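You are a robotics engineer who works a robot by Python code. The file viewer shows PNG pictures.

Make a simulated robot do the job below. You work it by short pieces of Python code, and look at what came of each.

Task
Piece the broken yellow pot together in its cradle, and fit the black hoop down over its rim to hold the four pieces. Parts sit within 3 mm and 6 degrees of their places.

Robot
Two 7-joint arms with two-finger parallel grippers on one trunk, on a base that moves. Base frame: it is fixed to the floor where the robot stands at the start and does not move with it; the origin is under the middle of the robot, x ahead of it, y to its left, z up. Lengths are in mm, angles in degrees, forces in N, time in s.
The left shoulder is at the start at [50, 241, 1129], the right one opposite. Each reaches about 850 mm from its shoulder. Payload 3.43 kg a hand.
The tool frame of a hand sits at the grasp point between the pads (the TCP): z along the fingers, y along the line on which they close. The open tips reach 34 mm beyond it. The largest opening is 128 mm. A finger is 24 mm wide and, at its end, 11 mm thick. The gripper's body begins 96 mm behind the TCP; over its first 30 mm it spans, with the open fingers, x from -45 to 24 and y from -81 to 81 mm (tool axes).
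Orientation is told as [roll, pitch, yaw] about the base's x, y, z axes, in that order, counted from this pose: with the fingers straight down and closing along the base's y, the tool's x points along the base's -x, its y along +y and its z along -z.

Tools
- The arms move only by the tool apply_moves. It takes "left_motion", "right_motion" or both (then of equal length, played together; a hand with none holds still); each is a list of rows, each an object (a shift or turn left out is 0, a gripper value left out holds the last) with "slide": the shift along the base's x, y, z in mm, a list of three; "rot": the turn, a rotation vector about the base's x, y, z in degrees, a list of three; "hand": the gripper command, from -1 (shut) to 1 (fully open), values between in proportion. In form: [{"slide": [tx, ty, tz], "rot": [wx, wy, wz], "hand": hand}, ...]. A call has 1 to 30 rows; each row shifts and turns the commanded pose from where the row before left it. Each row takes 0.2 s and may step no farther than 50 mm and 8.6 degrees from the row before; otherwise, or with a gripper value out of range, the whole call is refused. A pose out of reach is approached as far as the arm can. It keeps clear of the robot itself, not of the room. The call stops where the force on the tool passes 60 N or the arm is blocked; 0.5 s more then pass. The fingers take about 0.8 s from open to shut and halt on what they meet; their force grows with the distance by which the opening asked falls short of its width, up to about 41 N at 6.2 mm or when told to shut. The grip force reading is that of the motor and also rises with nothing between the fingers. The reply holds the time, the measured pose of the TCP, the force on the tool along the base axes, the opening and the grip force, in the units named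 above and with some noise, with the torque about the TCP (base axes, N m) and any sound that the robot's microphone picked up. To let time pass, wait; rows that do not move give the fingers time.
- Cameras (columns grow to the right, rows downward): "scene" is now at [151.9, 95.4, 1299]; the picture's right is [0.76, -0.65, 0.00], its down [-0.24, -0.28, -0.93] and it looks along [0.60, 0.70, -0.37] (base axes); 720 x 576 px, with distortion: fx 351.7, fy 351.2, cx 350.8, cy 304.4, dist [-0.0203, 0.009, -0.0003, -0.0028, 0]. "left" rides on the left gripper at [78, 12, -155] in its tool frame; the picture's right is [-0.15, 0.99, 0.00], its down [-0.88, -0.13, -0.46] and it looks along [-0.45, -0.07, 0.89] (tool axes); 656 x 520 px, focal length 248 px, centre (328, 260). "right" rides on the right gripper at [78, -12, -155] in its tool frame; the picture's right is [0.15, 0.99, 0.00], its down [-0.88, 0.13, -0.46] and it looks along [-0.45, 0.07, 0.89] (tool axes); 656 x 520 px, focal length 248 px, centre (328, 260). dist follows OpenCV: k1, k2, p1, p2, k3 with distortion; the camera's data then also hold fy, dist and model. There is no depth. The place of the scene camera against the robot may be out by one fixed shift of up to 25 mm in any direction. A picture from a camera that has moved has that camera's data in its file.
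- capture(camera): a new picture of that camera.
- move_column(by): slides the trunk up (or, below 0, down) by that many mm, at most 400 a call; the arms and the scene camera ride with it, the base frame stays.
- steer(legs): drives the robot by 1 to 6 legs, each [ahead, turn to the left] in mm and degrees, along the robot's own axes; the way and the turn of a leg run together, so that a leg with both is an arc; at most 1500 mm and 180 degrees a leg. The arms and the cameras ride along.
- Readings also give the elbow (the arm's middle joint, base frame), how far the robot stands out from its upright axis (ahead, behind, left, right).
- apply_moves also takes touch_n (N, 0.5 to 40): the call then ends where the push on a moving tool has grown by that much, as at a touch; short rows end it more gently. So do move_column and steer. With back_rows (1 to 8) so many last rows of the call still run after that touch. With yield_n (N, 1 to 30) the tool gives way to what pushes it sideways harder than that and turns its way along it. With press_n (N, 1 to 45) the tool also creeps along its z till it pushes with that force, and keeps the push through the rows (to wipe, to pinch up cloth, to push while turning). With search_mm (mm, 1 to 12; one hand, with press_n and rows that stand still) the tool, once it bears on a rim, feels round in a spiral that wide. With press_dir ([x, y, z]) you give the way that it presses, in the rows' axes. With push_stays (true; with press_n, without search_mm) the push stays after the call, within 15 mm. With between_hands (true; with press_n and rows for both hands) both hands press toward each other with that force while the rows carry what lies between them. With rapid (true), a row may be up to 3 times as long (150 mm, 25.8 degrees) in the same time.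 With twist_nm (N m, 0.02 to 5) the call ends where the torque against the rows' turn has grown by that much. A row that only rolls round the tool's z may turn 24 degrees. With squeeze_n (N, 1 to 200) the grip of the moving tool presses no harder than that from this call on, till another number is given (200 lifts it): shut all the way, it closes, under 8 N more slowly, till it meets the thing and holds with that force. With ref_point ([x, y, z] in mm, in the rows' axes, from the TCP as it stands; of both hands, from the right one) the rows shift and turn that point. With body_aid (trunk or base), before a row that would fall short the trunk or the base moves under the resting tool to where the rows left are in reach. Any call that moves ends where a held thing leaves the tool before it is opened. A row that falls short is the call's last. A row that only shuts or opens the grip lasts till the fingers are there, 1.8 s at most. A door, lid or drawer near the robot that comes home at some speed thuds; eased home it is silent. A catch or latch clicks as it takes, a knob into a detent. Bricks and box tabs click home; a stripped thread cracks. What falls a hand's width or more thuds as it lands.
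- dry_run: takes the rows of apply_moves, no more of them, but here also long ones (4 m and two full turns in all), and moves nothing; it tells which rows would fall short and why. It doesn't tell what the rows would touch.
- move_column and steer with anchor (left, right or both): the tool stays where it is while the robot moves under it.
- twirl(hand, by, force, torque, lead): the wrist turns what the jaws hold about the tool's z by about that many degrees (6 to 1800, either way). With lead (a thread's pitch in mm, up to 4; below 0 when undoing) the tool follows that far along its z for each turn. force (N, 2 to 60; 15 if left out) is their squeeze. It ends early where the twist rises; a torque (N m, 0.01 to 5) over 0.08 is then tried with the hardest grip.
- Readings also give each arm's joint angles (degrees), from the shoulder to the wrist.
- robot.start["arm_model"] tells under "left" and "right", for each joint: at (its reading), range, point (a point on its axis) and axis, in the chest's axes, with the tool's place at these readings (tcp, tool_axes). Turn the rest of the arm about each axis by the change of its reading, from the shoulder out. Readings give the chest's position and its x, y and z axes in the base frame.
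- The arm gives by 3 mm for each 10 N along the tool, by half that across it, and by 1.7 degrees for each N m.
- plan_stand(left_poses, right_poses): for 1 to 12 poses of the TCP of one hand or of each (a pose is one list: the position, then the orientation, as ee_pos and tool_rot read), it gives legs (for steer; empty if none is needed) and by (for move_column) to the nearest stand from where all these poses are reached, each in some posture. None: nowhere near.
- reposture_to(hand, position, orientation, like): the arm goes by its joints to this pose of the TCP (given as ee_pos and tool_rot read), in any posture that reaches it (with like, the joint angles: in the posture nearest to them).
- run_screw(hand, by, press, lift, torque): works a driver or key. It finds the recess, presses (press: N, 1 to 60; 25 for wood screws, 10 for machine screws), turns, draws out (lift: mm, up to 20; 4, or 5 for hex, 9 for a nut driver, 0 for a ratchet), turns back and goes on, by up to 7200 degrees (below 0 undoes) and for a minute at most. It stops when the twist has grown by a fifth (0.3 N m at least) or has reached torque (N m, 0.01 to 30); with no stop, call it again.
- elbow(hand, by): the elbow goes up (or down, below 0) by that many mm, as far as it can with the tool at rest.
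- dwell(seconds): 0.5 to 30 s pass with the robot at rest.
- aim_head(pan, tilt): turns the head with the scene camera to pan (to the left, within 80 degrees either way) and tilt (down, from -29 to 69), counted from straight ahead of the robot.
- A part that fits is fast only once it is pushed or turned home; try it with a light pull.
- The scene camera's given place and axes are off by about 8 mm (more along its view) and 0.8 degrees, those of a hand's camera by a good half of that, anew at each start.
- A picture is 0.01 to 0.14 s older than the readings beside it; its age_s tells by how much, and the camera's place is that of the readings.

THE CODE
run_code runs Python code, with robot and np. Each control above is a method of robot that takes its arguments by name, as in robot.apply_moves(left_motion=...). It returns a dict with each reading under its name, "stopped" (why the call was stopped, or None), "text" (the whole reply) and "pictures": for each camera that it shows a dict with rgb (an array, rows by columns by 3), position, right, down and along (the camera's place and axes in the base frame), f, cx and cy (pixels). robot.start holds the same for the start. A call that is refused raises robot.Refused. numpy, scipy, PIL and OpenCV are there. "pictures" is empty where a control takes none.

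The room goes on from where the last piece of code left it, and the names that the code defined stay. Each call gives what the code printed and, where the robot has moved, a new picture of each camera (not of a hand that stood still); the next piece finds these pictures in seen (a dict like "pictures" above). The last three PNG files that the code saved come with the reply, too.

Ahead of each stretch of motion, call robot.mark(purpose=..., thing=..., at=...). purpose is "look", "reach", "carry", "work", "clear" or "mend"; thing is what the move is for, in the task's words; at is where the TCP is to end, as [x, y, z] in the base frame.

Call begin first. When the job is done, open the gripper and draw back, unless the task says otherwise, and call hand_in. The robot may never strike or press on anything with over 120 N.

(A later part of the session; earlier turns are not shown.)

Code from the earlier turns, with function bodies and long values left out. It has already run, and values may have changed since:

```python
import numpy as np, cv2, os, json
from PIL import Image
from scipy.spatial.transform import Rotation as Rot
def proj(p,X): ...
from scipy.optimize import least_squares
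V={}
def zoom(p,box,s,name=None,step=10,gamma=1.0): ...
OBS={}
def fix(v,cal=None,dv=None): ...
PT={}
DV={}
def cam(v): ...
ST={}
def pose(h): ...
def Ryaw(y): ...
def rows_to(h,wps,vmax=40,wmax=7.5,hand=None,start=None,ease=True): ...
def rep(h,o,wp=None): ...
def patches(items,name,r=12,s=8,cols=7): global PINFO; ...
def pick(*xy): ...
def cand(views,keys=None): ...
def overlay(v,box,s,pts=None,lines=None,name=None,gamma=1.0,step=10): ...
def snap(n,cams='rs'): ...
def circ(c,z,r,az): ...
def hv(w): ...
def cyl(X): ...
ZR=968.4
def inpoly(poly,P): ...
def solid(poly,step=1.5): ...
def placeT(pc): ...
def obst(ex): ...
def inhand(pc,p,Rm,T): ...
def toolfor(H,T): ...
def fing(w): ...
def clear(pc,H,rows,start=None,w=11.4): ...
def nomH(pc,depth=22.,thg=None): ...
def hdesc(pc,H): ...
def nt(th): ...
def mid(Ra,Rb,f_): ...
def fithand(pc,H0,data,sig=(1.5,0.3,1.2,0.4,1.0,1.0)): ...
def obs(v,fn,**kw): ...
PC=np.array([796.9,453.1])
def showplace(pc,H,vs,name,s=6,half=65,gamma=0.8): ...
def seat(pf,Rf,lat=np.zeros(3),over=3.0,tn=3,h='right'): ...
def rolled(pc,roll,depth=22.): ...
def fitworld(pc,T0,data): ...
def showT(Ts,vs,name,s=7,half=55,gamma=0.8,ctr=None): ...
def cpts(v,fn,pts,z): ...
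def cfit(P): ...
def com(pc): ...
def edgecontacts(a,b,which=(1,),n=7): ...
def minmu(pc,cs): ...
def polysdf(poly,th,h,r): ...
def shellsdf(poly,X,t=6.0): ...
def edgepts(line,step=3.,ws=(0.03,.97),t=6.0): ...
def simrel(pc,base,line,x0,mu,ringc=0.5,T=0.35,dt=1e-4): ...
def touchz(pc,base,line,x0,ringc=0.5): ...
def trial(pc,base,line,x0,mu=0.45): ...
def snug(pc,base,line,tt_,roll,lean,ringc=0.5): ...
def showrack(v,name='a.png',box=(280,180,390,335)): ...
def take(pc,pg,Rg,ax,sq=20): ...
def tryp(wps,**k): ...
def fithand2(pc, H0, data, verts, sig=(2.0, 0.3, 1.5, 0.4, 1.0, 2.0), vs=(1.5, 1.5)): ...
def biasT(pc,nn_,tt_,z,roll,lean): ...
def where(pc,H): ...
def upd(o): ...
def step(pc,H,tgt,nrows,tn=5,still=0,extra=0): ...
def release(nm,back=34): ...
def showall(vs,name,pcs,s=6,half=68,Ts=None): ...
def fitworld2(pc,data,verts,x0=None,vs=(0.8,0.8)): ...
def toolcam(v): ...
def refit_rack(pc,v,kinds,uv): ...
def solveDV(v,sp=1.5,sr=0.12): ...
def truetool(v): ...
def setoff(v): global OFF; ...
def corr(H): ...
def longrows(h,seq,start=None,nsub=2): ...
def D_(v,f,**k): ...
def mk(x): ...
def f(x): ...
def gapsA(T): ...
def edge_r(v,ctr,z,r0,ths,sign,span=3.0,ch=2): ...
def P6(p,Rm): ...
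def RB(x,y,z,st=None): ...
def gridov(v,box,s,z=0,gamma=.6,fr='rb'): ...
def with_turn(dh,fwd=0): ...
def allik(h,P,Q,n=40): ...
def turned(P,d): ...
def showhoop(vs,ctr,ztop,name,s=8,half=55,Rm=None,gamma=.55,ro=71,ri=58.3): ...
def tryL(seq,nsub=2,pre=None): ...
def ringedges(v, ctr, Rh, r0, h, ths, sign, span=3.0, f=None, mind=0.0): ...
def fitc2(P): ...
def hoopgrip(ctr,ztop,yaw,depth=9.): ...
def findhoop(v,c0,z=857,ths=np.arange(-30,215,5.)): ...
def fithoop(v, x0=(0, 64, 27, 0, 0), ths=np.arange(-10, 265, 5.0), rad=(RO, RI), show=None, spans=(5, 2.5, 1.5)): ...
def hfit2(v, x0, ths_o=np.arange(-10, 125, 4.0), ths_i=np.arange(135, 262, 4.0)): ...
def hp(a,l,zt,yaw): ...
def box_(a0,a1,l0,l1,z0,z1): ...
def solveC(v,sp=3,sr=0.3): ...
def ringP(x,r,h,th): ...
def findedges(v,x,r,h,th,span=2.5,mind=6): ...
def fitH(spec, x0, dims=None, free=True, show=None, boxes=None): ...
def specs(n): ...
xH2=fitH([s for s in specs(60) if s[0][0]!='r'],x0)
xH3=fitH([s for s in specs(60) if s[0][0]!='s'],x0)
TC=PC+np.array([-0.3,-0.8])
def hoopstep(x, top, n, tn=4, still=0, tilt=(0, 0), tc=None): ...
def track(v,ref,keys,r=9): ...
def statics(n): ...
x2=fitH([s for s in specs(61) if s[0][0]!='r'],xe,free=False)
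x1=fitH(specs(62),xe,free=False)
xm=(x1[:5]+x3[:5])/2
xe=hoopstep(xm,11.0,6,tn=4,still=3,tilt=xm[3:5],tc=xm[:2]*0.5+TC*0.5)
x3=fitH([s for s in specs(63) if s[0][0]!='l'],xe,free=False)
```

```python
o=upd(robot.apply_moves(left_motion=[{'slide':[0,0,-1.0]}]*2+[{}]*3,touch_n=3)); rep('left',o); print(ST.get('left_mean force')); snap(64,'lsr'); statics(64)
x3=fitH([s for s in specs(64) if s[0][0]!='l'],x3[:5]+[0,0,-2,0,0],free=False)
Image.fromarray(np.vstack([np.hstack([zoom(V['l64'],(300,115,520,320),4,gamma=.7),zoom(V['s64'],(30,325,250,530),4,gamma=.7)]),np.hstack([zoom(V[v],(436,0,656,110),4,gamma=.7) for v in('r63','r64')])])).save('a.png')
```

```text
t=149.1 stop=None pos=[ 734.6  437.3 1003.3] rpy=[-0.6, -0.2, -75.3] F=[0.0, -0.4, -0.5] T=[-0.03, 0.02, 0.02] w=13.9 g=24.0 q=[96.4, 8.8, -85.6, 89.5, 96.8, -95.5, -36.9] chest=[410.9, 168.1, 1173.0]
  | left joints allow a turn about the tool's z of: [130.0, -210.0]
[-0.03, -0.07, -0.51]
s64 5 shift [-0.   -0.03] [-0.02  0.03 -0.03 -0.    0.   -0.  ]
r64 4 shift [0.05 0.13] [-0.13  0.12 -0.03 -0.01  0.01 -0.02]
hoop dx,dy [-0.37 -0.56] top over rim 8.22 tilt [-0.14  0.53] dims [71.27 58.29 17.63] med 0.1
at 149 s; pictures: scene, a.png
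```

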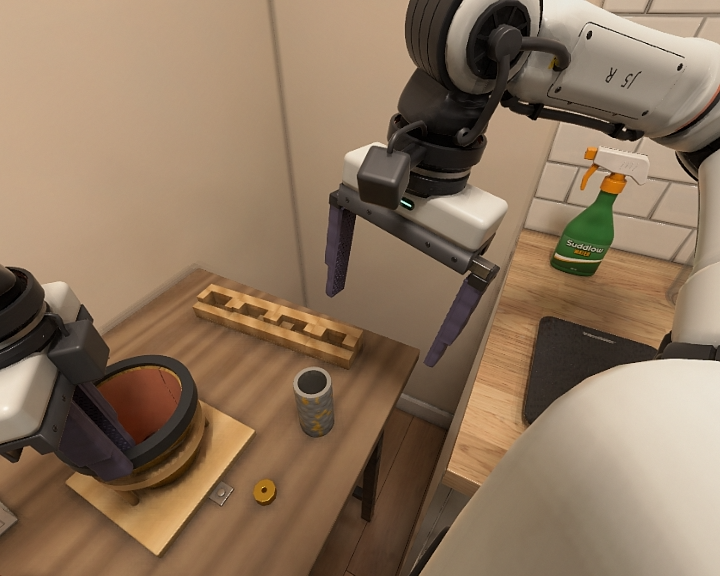

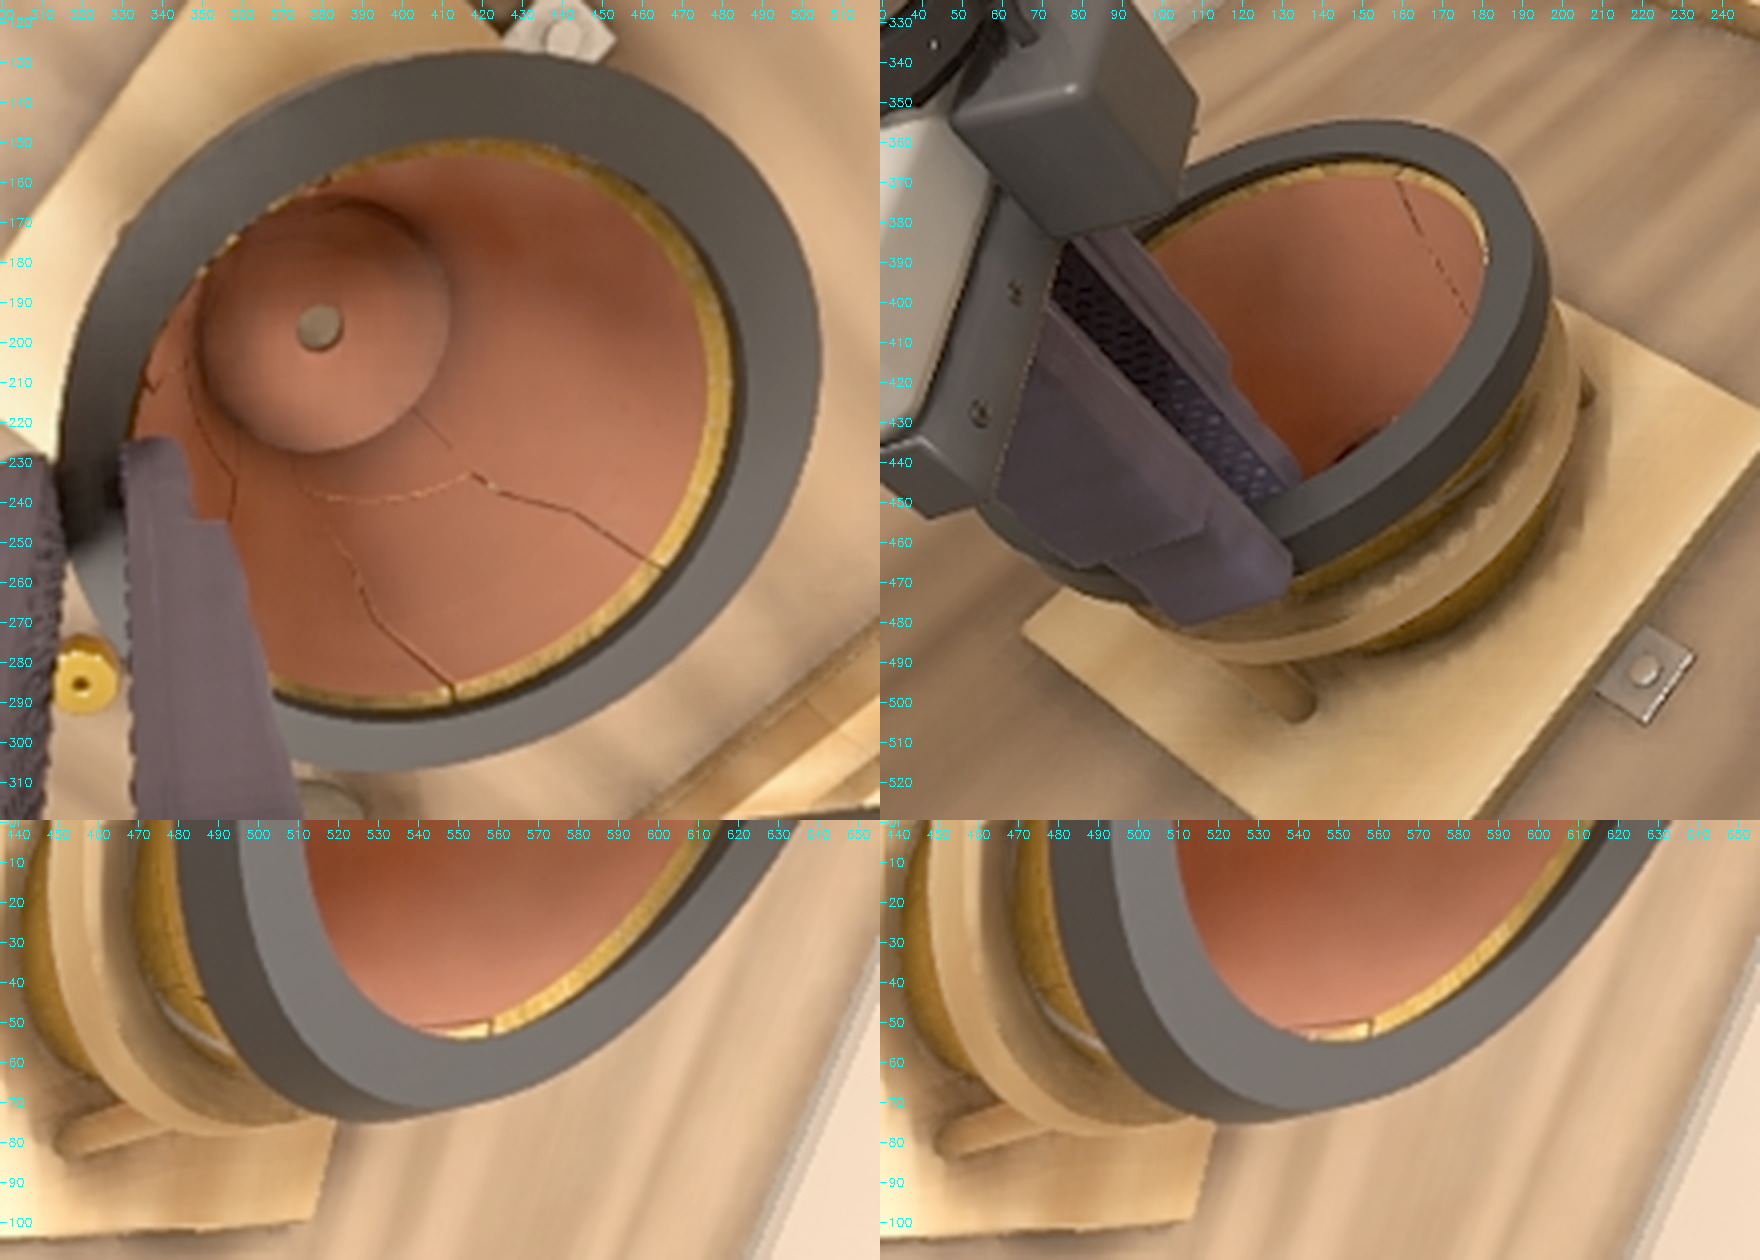

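```python
p0,R0_=pose('left'); robot.mark(purpose="clear",thing="black hoop",at=[float(x) for x in p0+[0,0,16]])
o=upd(robot.apply_moves(left_motion=[{'hand':hv(18)},{'hand':hv(24)},{'hand':hv(32)}]+rows_to('left',[(p0+[0,0,16],R0_)],vmax=9))); rep('left',o); snap(65,'lsr'); statics(65)
x5=fitH([s for s in specs(65) if s[0][0]!='l'],x3[:5]+[0,0,-2,0,0],free=False)
Image.fromarray(np.vstack([np.hstack([zoom(V['l65'],(300,115,520,320),4,gamma=.7),zoom(V['s65'],(30,325,250,530),4,gamma=.7)]),np.hstack([zoom(V[v],(436,0,656,110),4,gamma=.7) for v in('r64','r65')])])).save('a.png')
patches(cand(['l65'],['bFL','bBL','brass','lTL','lTR','lBR','lBL','rimRi']),'b.png',r=10,s=10)
```

```text
t=151.5 stop=None pos=[ 735.8  438.4 1018.8] rpy=[-0.6, -0.3, -75.3] F=[-0.5, -0.2, -0.3] T=[0.0, -0.03, 0.02] w=31.7 g=0.2 q=[98.3, 8.7, -85.4, 88.6, 98.7, -96.2, -37.4] chest=[410.7, 168.5, 1173.9]
  | left joints allow a turn about the tool's z of: [130.0, -240.0]
s65 4 shift [0.34 0.47] [-0.07 -0.06  1.28  0.01 -0.01 -0.01]
r65 4 shift [0.12 0.17] [-0.1   0.04  0.15 -0.02  0.03 -0.02]
hoop dx,dy [-0.52 -0.89] top over rim 6.86 tilt [0.01 0.34] dims [71.27 58.29 17.63] med 0.1
at 152 s; pictures: scene, left, a.png, b.png
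```

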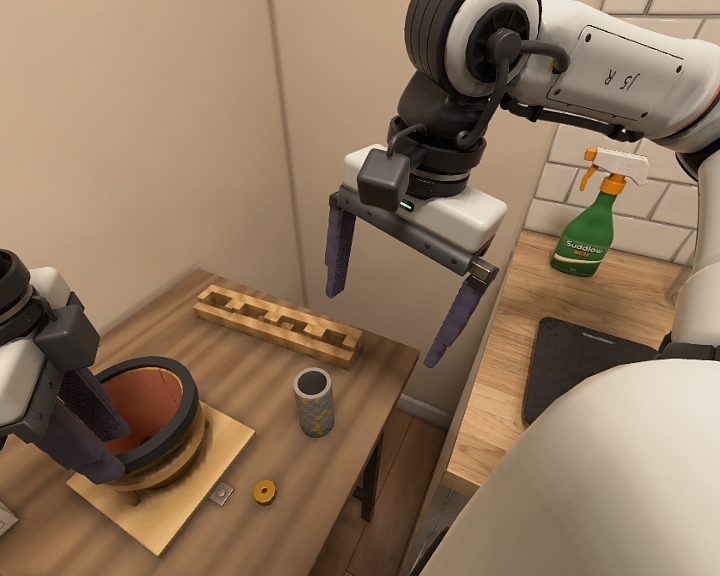

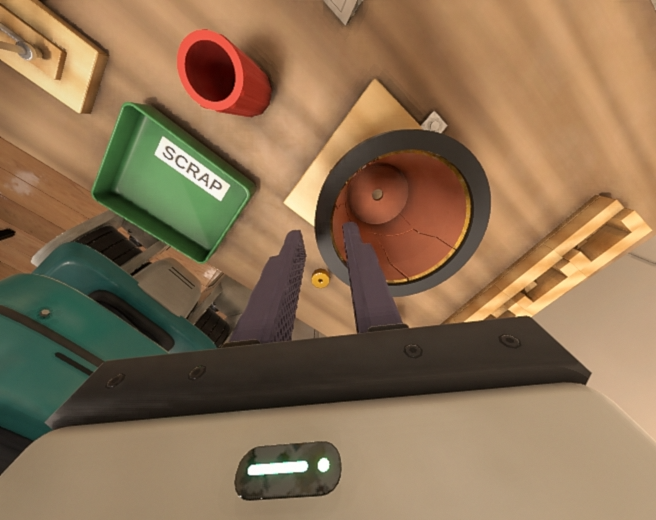

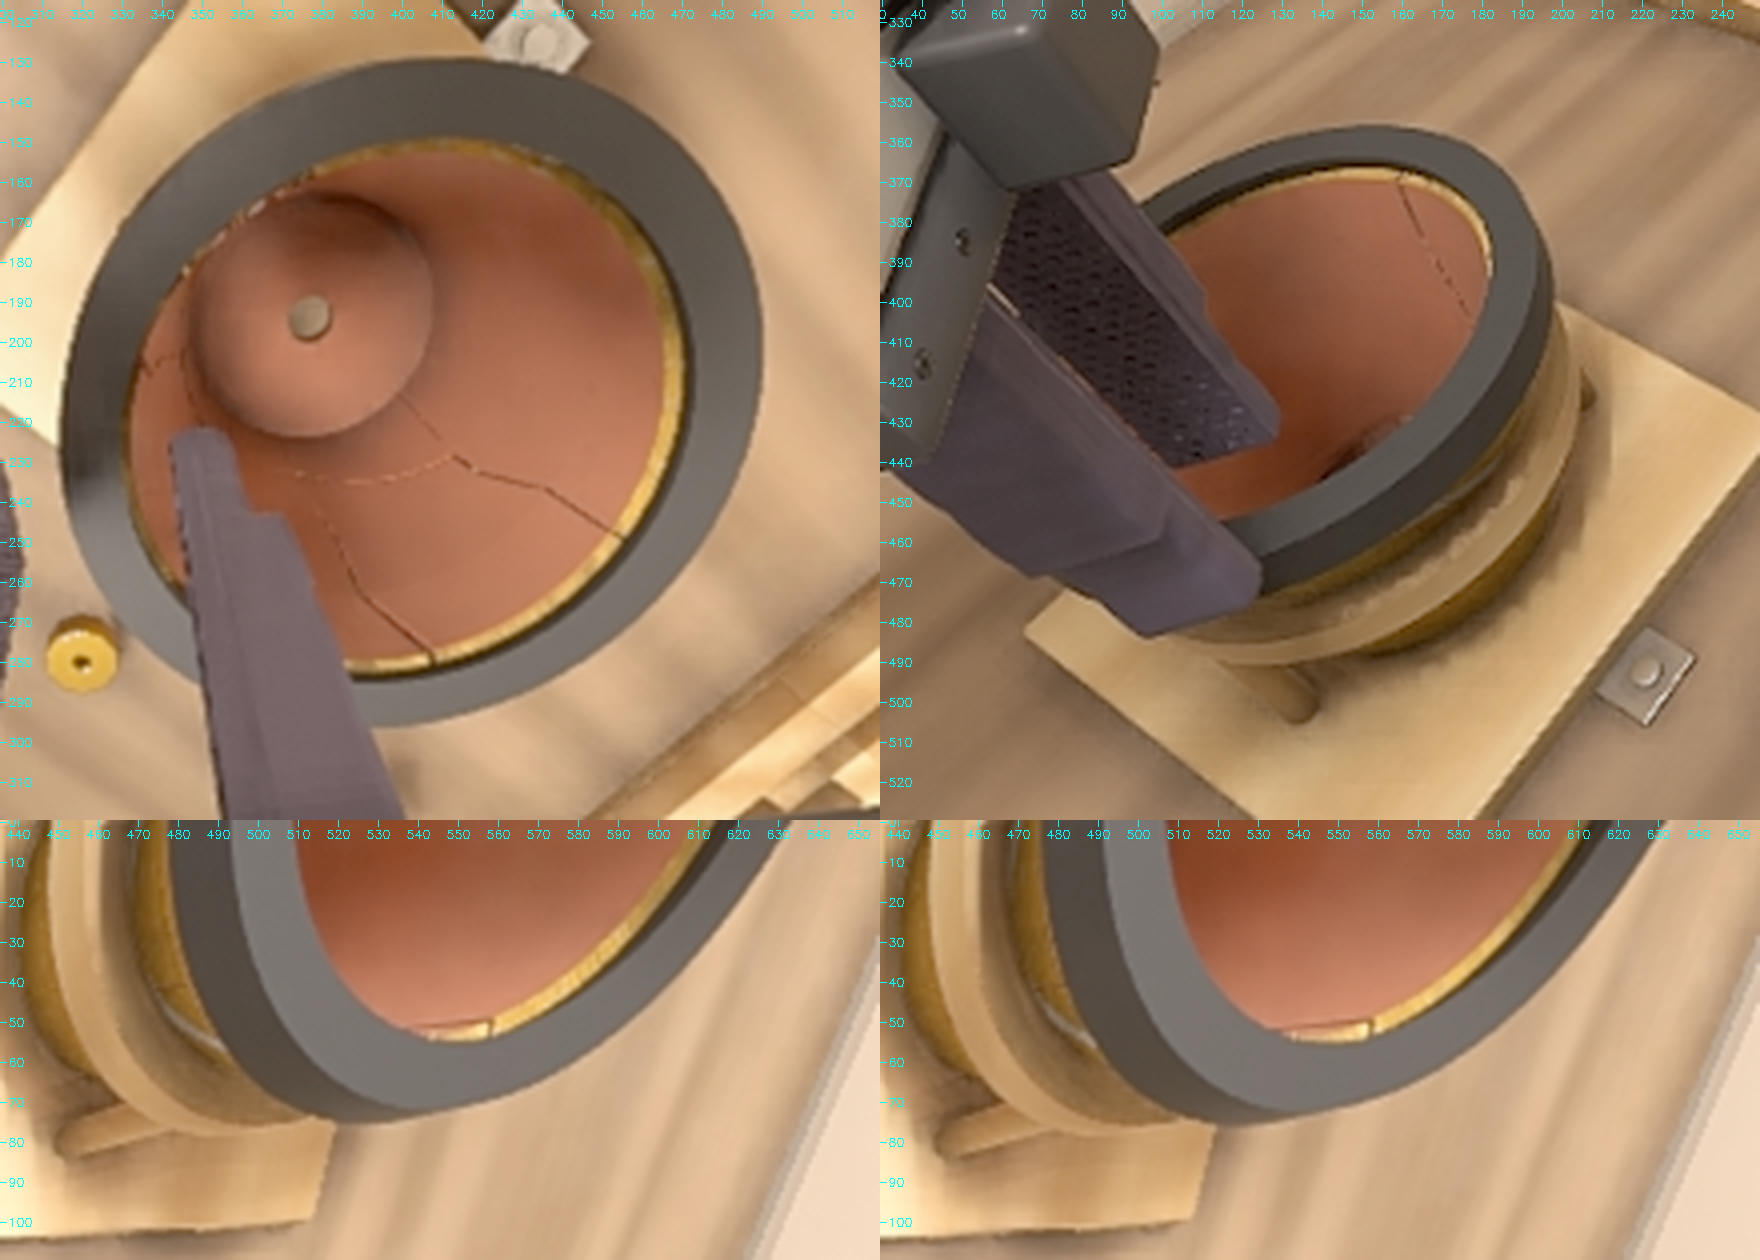

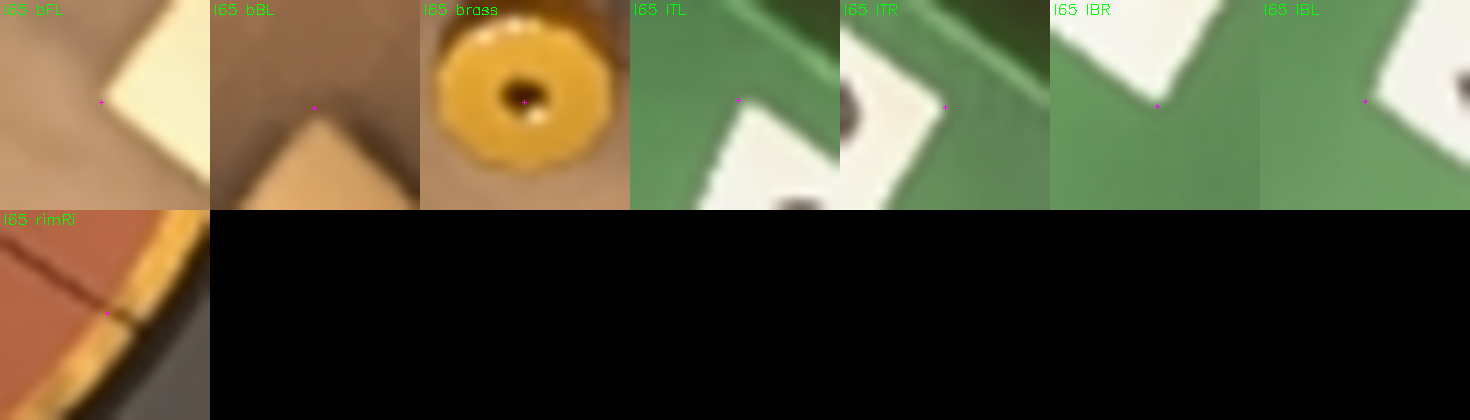

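```python
pick((102,97),(318,109),(524,95),(745,96),(945,106),(1160,106),(1371,99),(107,311)); solveDV('l65')
def specsL(n): return [(f'l{n}','ot',-100,60),(f'l{n}','it',-90,10)]
x6=fitH(specsL(65)+[s for s in specs(65) if s[0][0]!='l'],x5,free=False)
# lip thickness from pictures in the air (lower silhouette of the lip), then the lip's lower edge now
def lipedge(v,x,th):
    t_,uv,nr=findedges(v,x,x[6],-6,th,span=1.8); out=[]
    for a,u,n in zip(t_,uv,nr):
        s=least_squares(lambda h:((proj(cam(v),ringP(x,x[6],-h[0],np.array([a])))[0]-u)@n),[6.]); out.append(s.x[0])
    return np.round(out,1)
print('air',lipedge('l60',xH2,np.arange(-90,20,10.))); print('now',lipedge('l65',x6,np.arange(-90,20,10.)))
box=(400,180,500,300); thh=np.arange(-90,40,2.)
ln=[ringP(x6,x6[6],0,thh),(ringP(x6,x6[6],-6,thh),(255,0,0)),(circ(PC,ZR,55.4,thh),(255,0,255))]
Image.fromarray(np.hstack([zoom(V['l65'],box,9,gamma=.5),overlay('l65',box,9,lines=ln,gamma=.5)])).save('a.png')
pt,Rt=truetool('l65'); p0,R0_=pose('left'); off=pt-p0
Rp=Ryaw(-75.3); pc_=np.r_[x6[:2],x6[2]+34]-off; print(pc_,p0)
rows=rows_to('left',[(np.r_[0.5*(p0[:2]+pc_[:2]),p0[2]+2],Rp),(pc_+[0,0,6],Rp)],vmax=18,hand=(hv(32),hv(117))); print(len(rows),robot.dry_run(left_motion=rows+[{'slide':[0,0,-12]}])['text'])
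```

```text
l65 DV [-0.12 -0.05  0.58 -0.02  0.02  0.04] res [-0.1 -0.1  0.2  0.2  0.2  0.4 -0.2  0.2  0.3 -0.2  0.1 -0.3 -0.1 -0.1 -0.1 -0.1] tcp offset [-0.1 -0.1  0.6]
hoop dx,dy [-0.05 -0.33] top over rim 6.29 tilt [ 0.18 -0.16] dims [71.27 58.29 17.63] med 0.12
air [5.  5.2 4.8 5.  5.2 5.1 5.1 5.  5.1 5.1 5. ]
now [4.6 4.8 4.7 4.8 4.7 4.7 4.7 4.7 4.5 4.5]
[ 796.958  452.877 1008.081] [ 735.8  438.4 1018.8]
5 every row is in reach
at 152 s; pictures: scene, a.png
```

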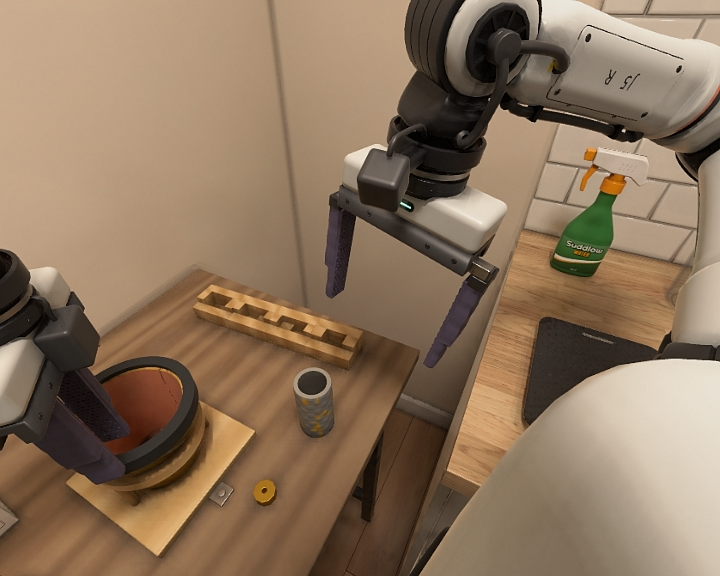

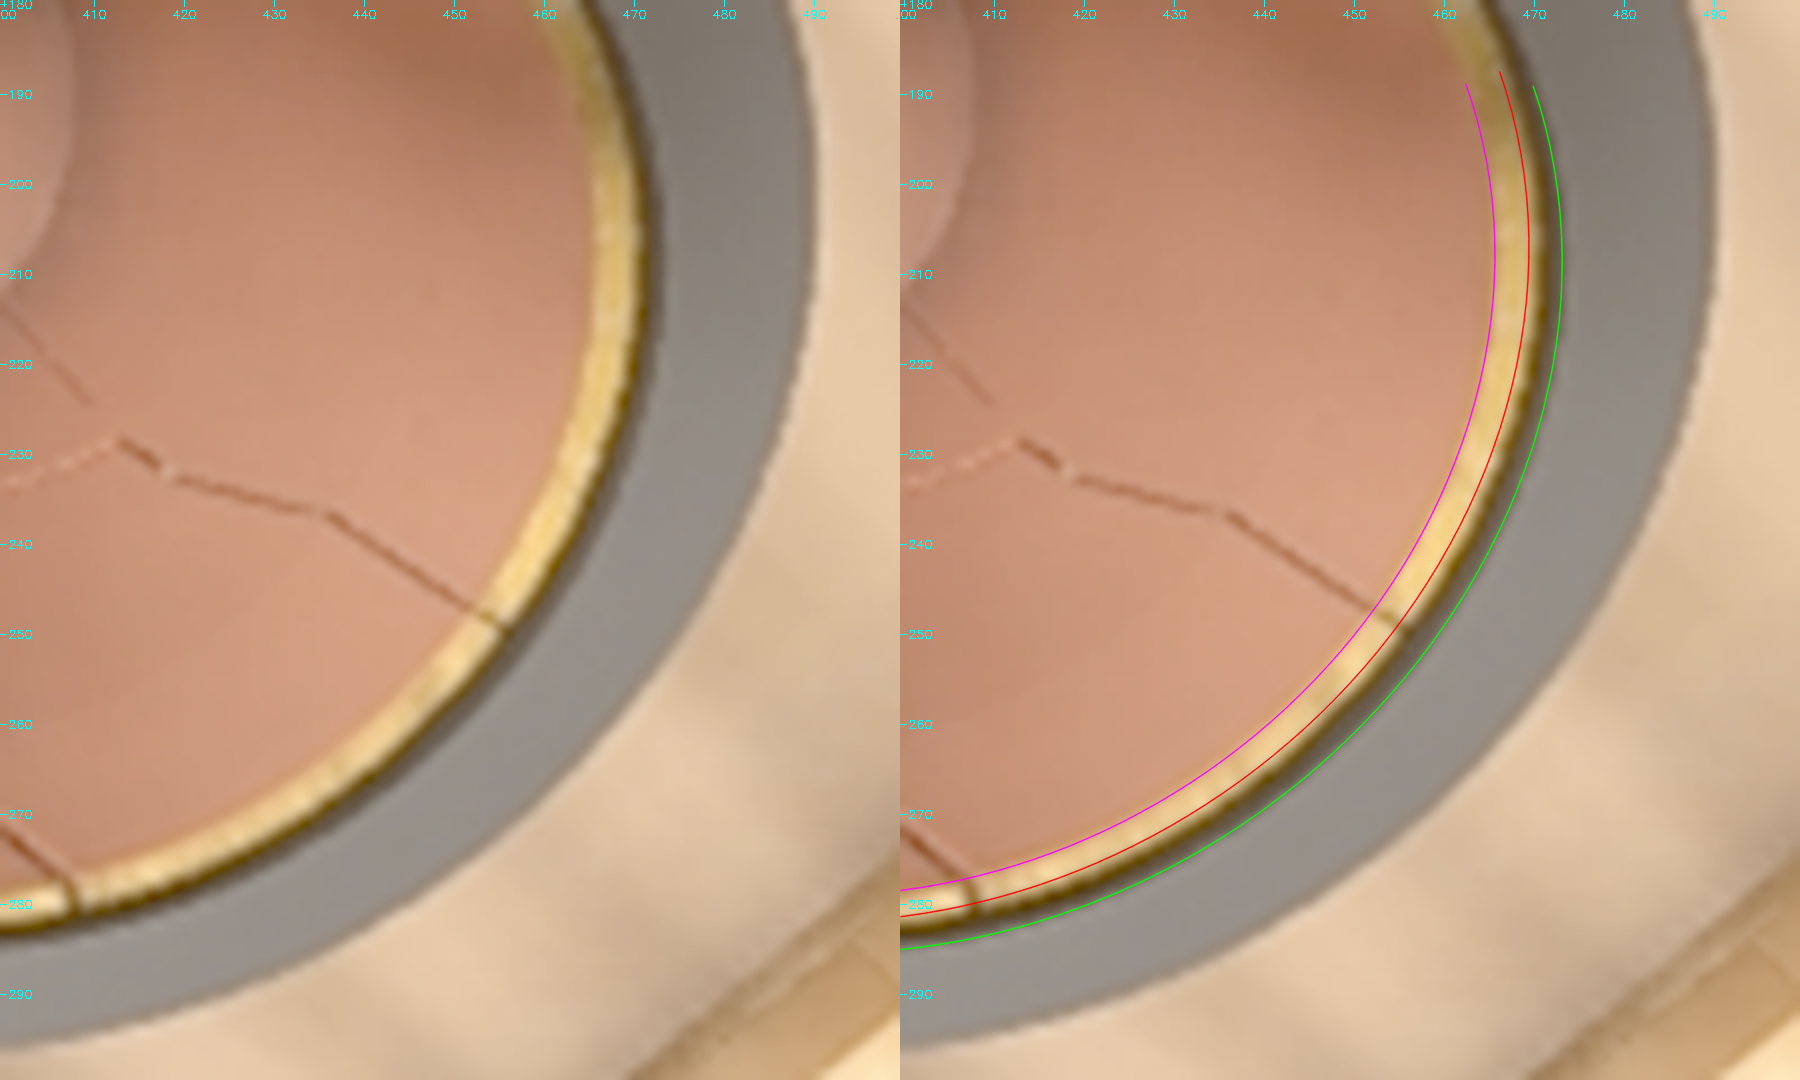

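```python
robot.mark(purpose="work",thing="black hoop",at=[float(x) for x in pc_-[0,0,1.5]])
o=upd(robot.apply_moves(left_motion=rows+[{}])); rep('left',o,(pc_+[0,0,6],Rp)); snap(66,'ls')
p,Rm=pose('left'); print(Rm.T@(x6[:3]-p))
Image.fromarray(np.hstack([zoom(V['l66'],(210,120,450,330),4,gamma=.6),zoom(V['s66'],(30,320,250,530),4,gamma=.7)])).save('a.png')
```

```text
t=152.9 stop=None pos=[ 795.3  452.5 1015.5] rpy=[-0.5, 0.2, -75.3] F=[-0.5, -0.1, 0.1] T=[0.0, -0.02, 0.0] w=116.5 g=0.0 q=[97.6, -0.2, -86.1, 69.6, 96.1, -96.6, -47.8] chest=[410.7, 168.5, 1173.9] err=[-1.658 -0.377  1.419] [0.067 0.534 0.001]
  | left joints allow a turn about the tool's z of: [120.0, -220.0]
[-0.278  1.924 40.792]
at 153 s; pictures: scene, left, a.png
```

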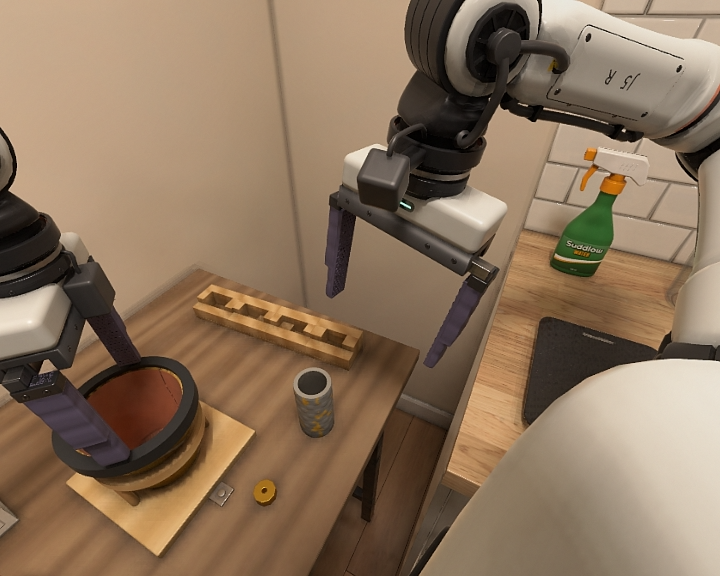

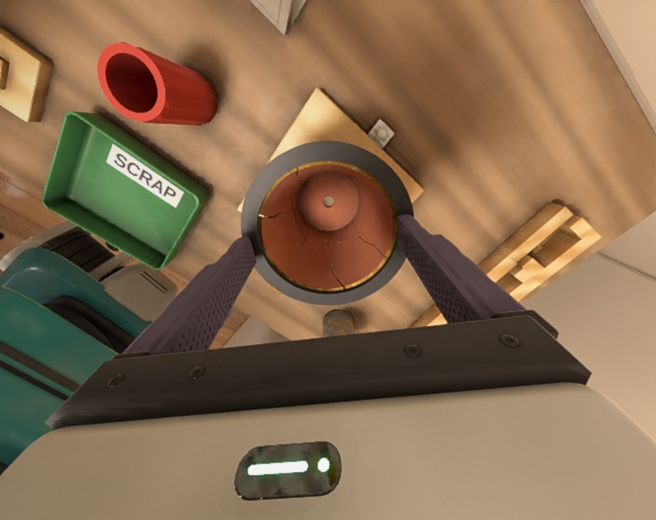

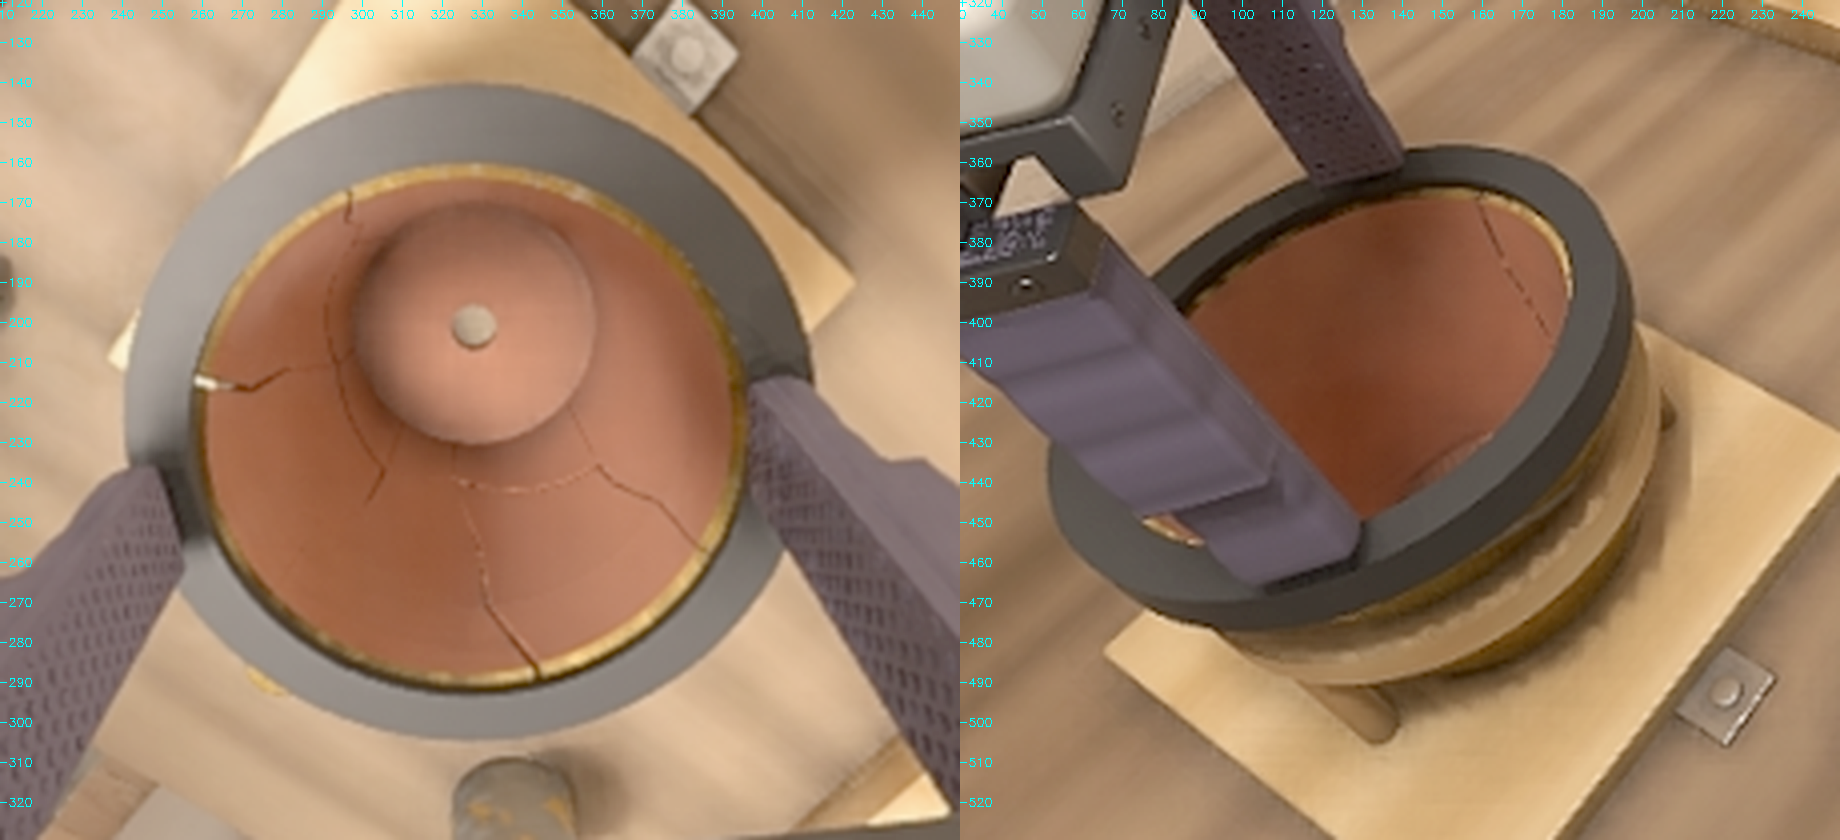

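```python
p,Rm=pose('left'); rv=Rot.from_matrix(Rp@Rm.T).as_rotvec(degrees=True); d=1.3*Rm[:,1]+np.array([0,0,-5.])
rows=[{'slide':[float(a) for a in d/2],'rot':[float(a) for a in rv/2]}]*2+[{'slide':[0,0,-1.0]}]*7+[{}]*3
o=upd(robot.apply_moves(left_motion=rows,touch_n=10)); rep('left',o); print(o['text'].split('\n')[-3:]); snap(67,'lsr'); statics(67)
def specs2(n): return [(f's{n}','ot',-45,-5),(f's{n}','ot',225,300),(f's{n}','ob',225,285),(f's{n}','it',225,300),(f's{n}','ot',130,170),(f'r{n}','ot',-75,-8),(f'r{n}','ob',-75,-10),(f'r{n}','it',-75,-10)]
fitH(specs2(65)[:4]+specs2(65)[5:],x5,free=False); x7=fitH(specs2(67)[:4]+specs2(67)[5:],x5,free=False)
Image.fromarray(np.vstack([np.hstack([zoom(V[v],(220,120,440,325),4,gamma=.6) for v in('l66','l67')]),np.hstack([zoom(V[v],(436,0,656,110),4,gamma=.7) for v in('r65','r67')])])).save('a.png')
```

```text
t=155.4 stop=stopped in row 10 (left hand): the force on the tool changed by as much as was asked; the commanded pose now lies on the row's line, as far along as the tool got pos=[ 799.3  451.2 1009. ] rpy=[0.0, 0.0, -75.3] F=[-0.1, 0.0, 0.5] T=[0.02, 0.04, 0.06] w=116.5 g=0.0 q=[96.9, -0.3, -86.3, 69.5, 95.2, -95.8, -47.9] chest=[410.6, 168.5, 1173.8]
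  | left joints allow a turn about the tool's z of: [120.0, -220.0]
  | stopped in row 10 (left hand): the force on the tool changed by as much as was asked; the commanded pose now lies on the row's line, as far along as the tool got
['chest axes: [[0.7333, 0.6799, 0.0001], [-0.6799, 0.7333, -0.0001], [-0.0001, 0.0, 1.0]]', 'head pan, tilt: [-48.0, 41.9]', "stopped in row 10 (left hand): the force on the tool changed by as much as was asked; the commanded pose now lies on the row's line, as far along as the tool got"]
s67 4 shift [0.29 0.38] [-0.01 -0.02  1.15  0.   -0.    0.  ]
r67 2 shift [0.15 0.16] [-0.27 -0.18  0.27 -0.    0.    0.  ]
hoop dx,dy [-0.48 -0.81] top over rim 6.76 tilt [0.01 0.33] dims [71.27 58.29 17.63] med 0.1
hoop dx,dy [-0.85 -1.34] top over rim 7.16 tilt [0.16 0.37] dims [71.27 58.29 17.63] med 0.1
at 155 s; pictures: scene, left, a.png
```

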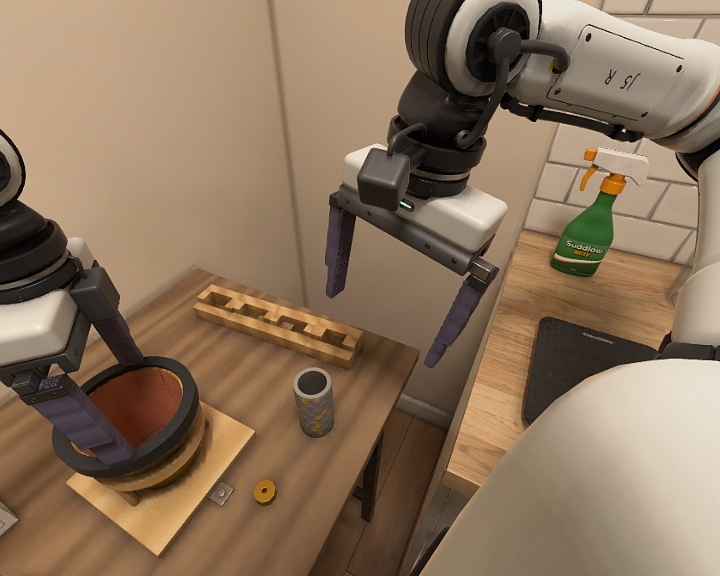

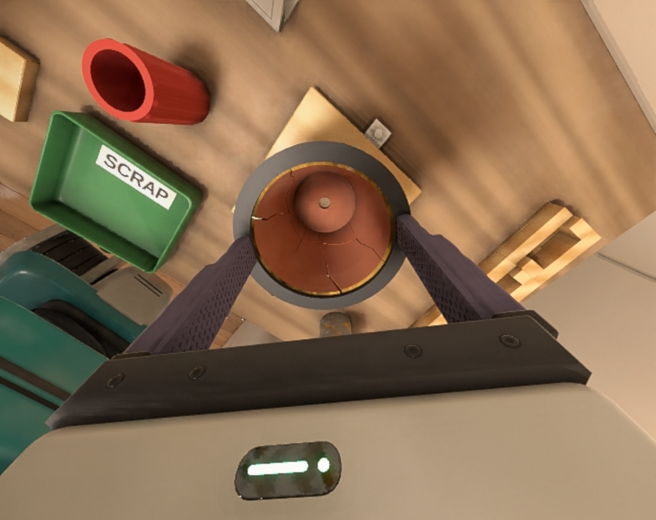

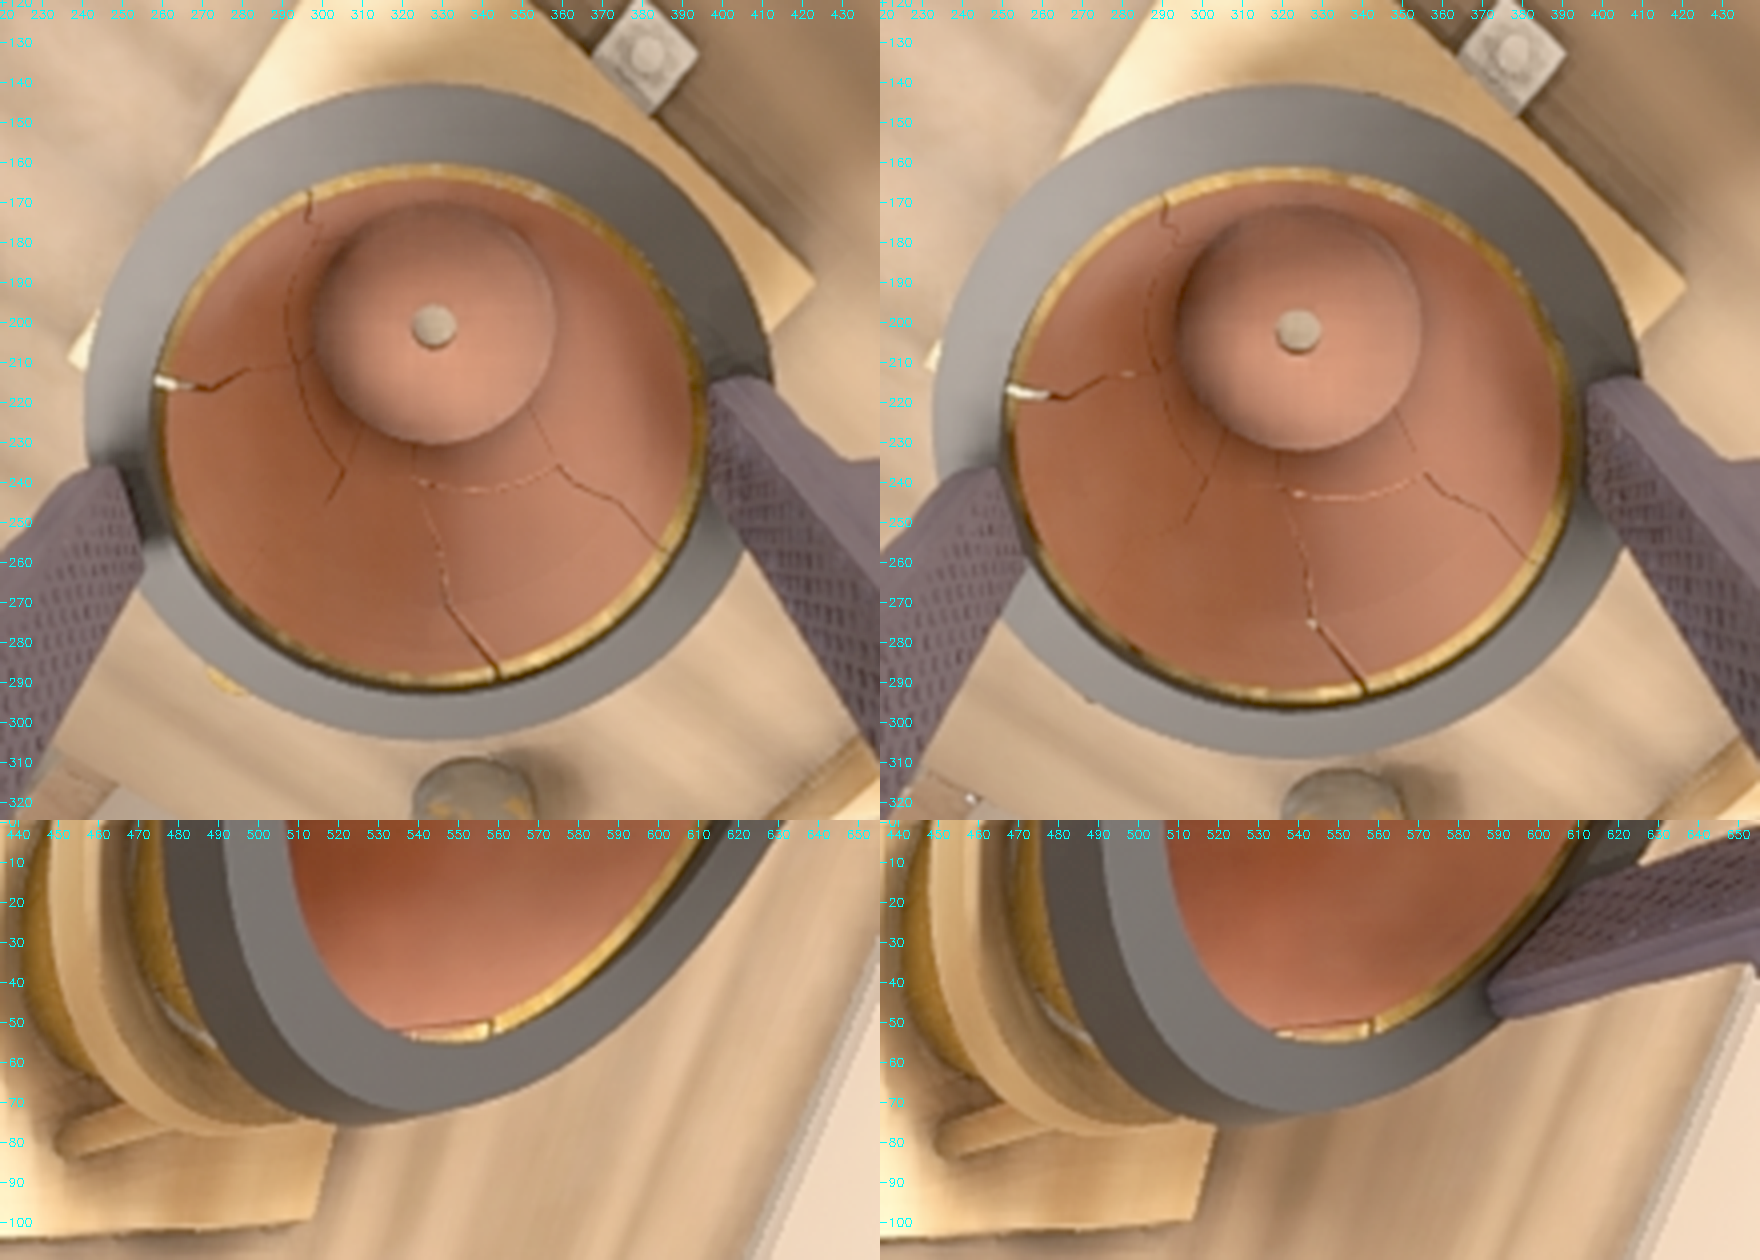

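```python
th=np.arange(-20,70,2.)
box=(590,0,656,50)
a1=zoom(V['r60'],box,14,gamma=.45); a2=overlay('r60',box,14,lines=[(ringP(xH3,58.29,-h,th),c) for h,c in((0,(255,255,0)),(5,(255,0,255)),(7,(0,255,255)))]+[(ringP(xH3,68.2,-17.63,th),(0,255,0))],gamma=.45)
box=(560,0,626,50)
b1=zoom(V['r65'],box,14,gamma=.45); b2=overlay('r65',box,14,lines=[(ringP(x5,58.29,-h,th),c) for h,c in((0,(255,255,0)),(5,(255,0,255)),(7,(0,255,255)))]+[(circ(PC,ZR,55.4,th),(0,255,0))],gamma=.45)
Image.fromarray(np.vstack([np.hstack([a1,a2]),np.hstack([b1,b2])])).save('a.png')
box=(90,345,190,400)
Image.fromarray(np.vstack([zoom(V['s65'],box,16,gamma=.45),overlay('s65',box,16,lines=[(ringP(x5,58.29,-h,th),c) for h,c in((0,(255,255,0)),(5,(255,0,255)),(7,(0,255,255)))]+[(circ(PC,ZR,55.4,th),(0,255,0))],gamma=.45)])).save('b.png')
# did the hoop move under the press?
g=lambda w:cv2.cvtColor(V[w]['rgb'].astype(np.float32),cv2.COLOR_RGB2GRAY)
def shift(a,b,box):
    Wm=np.array([[1,0,3],[0,1,3]],np.float32); u0,v0,u1,v1=box
    return (cv2.findTransformECC(g(a)[v0:v1,u0:u1],g(b)[v0-3:v1+3,u0-3:u1+3],Wm,cv2.MOTION_TRANSLATION,(3,60,1e-6),None,1)[1][:,2]-3).round(2)
for a,b in(('r64','r65'),('r65','r67')): print(a,b,'hoop',shift(a,b,(495,45,550,70)),'ring',shift(a,b,(445,40,472,85)))
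for a,b in(('s64','s65'),('s65','s67'),('s66','s67')): print(a,b,'hoop',shift(a,b,(170,352,192,372)),'plate',shift(a,b,(140,530,180,560)))
```

```text
r64 r65 hoop [-1.94  0.32] ring [-0.01 -0.05]
r65 r67 hoop [-0.67 -0.02] ring [ 0.01 -0.05]
s64 s65 hoop [0.35 1.08] plate [0.41 0.34]
s65 s67 hoop [ 0.05 -0.14] plate [-0.06 -0.07]
s66 s67 hoop [ 0.16 -0.02] plate [-0.06 -0.1 ]
at 155 s; pictures: a.png, b.png
```

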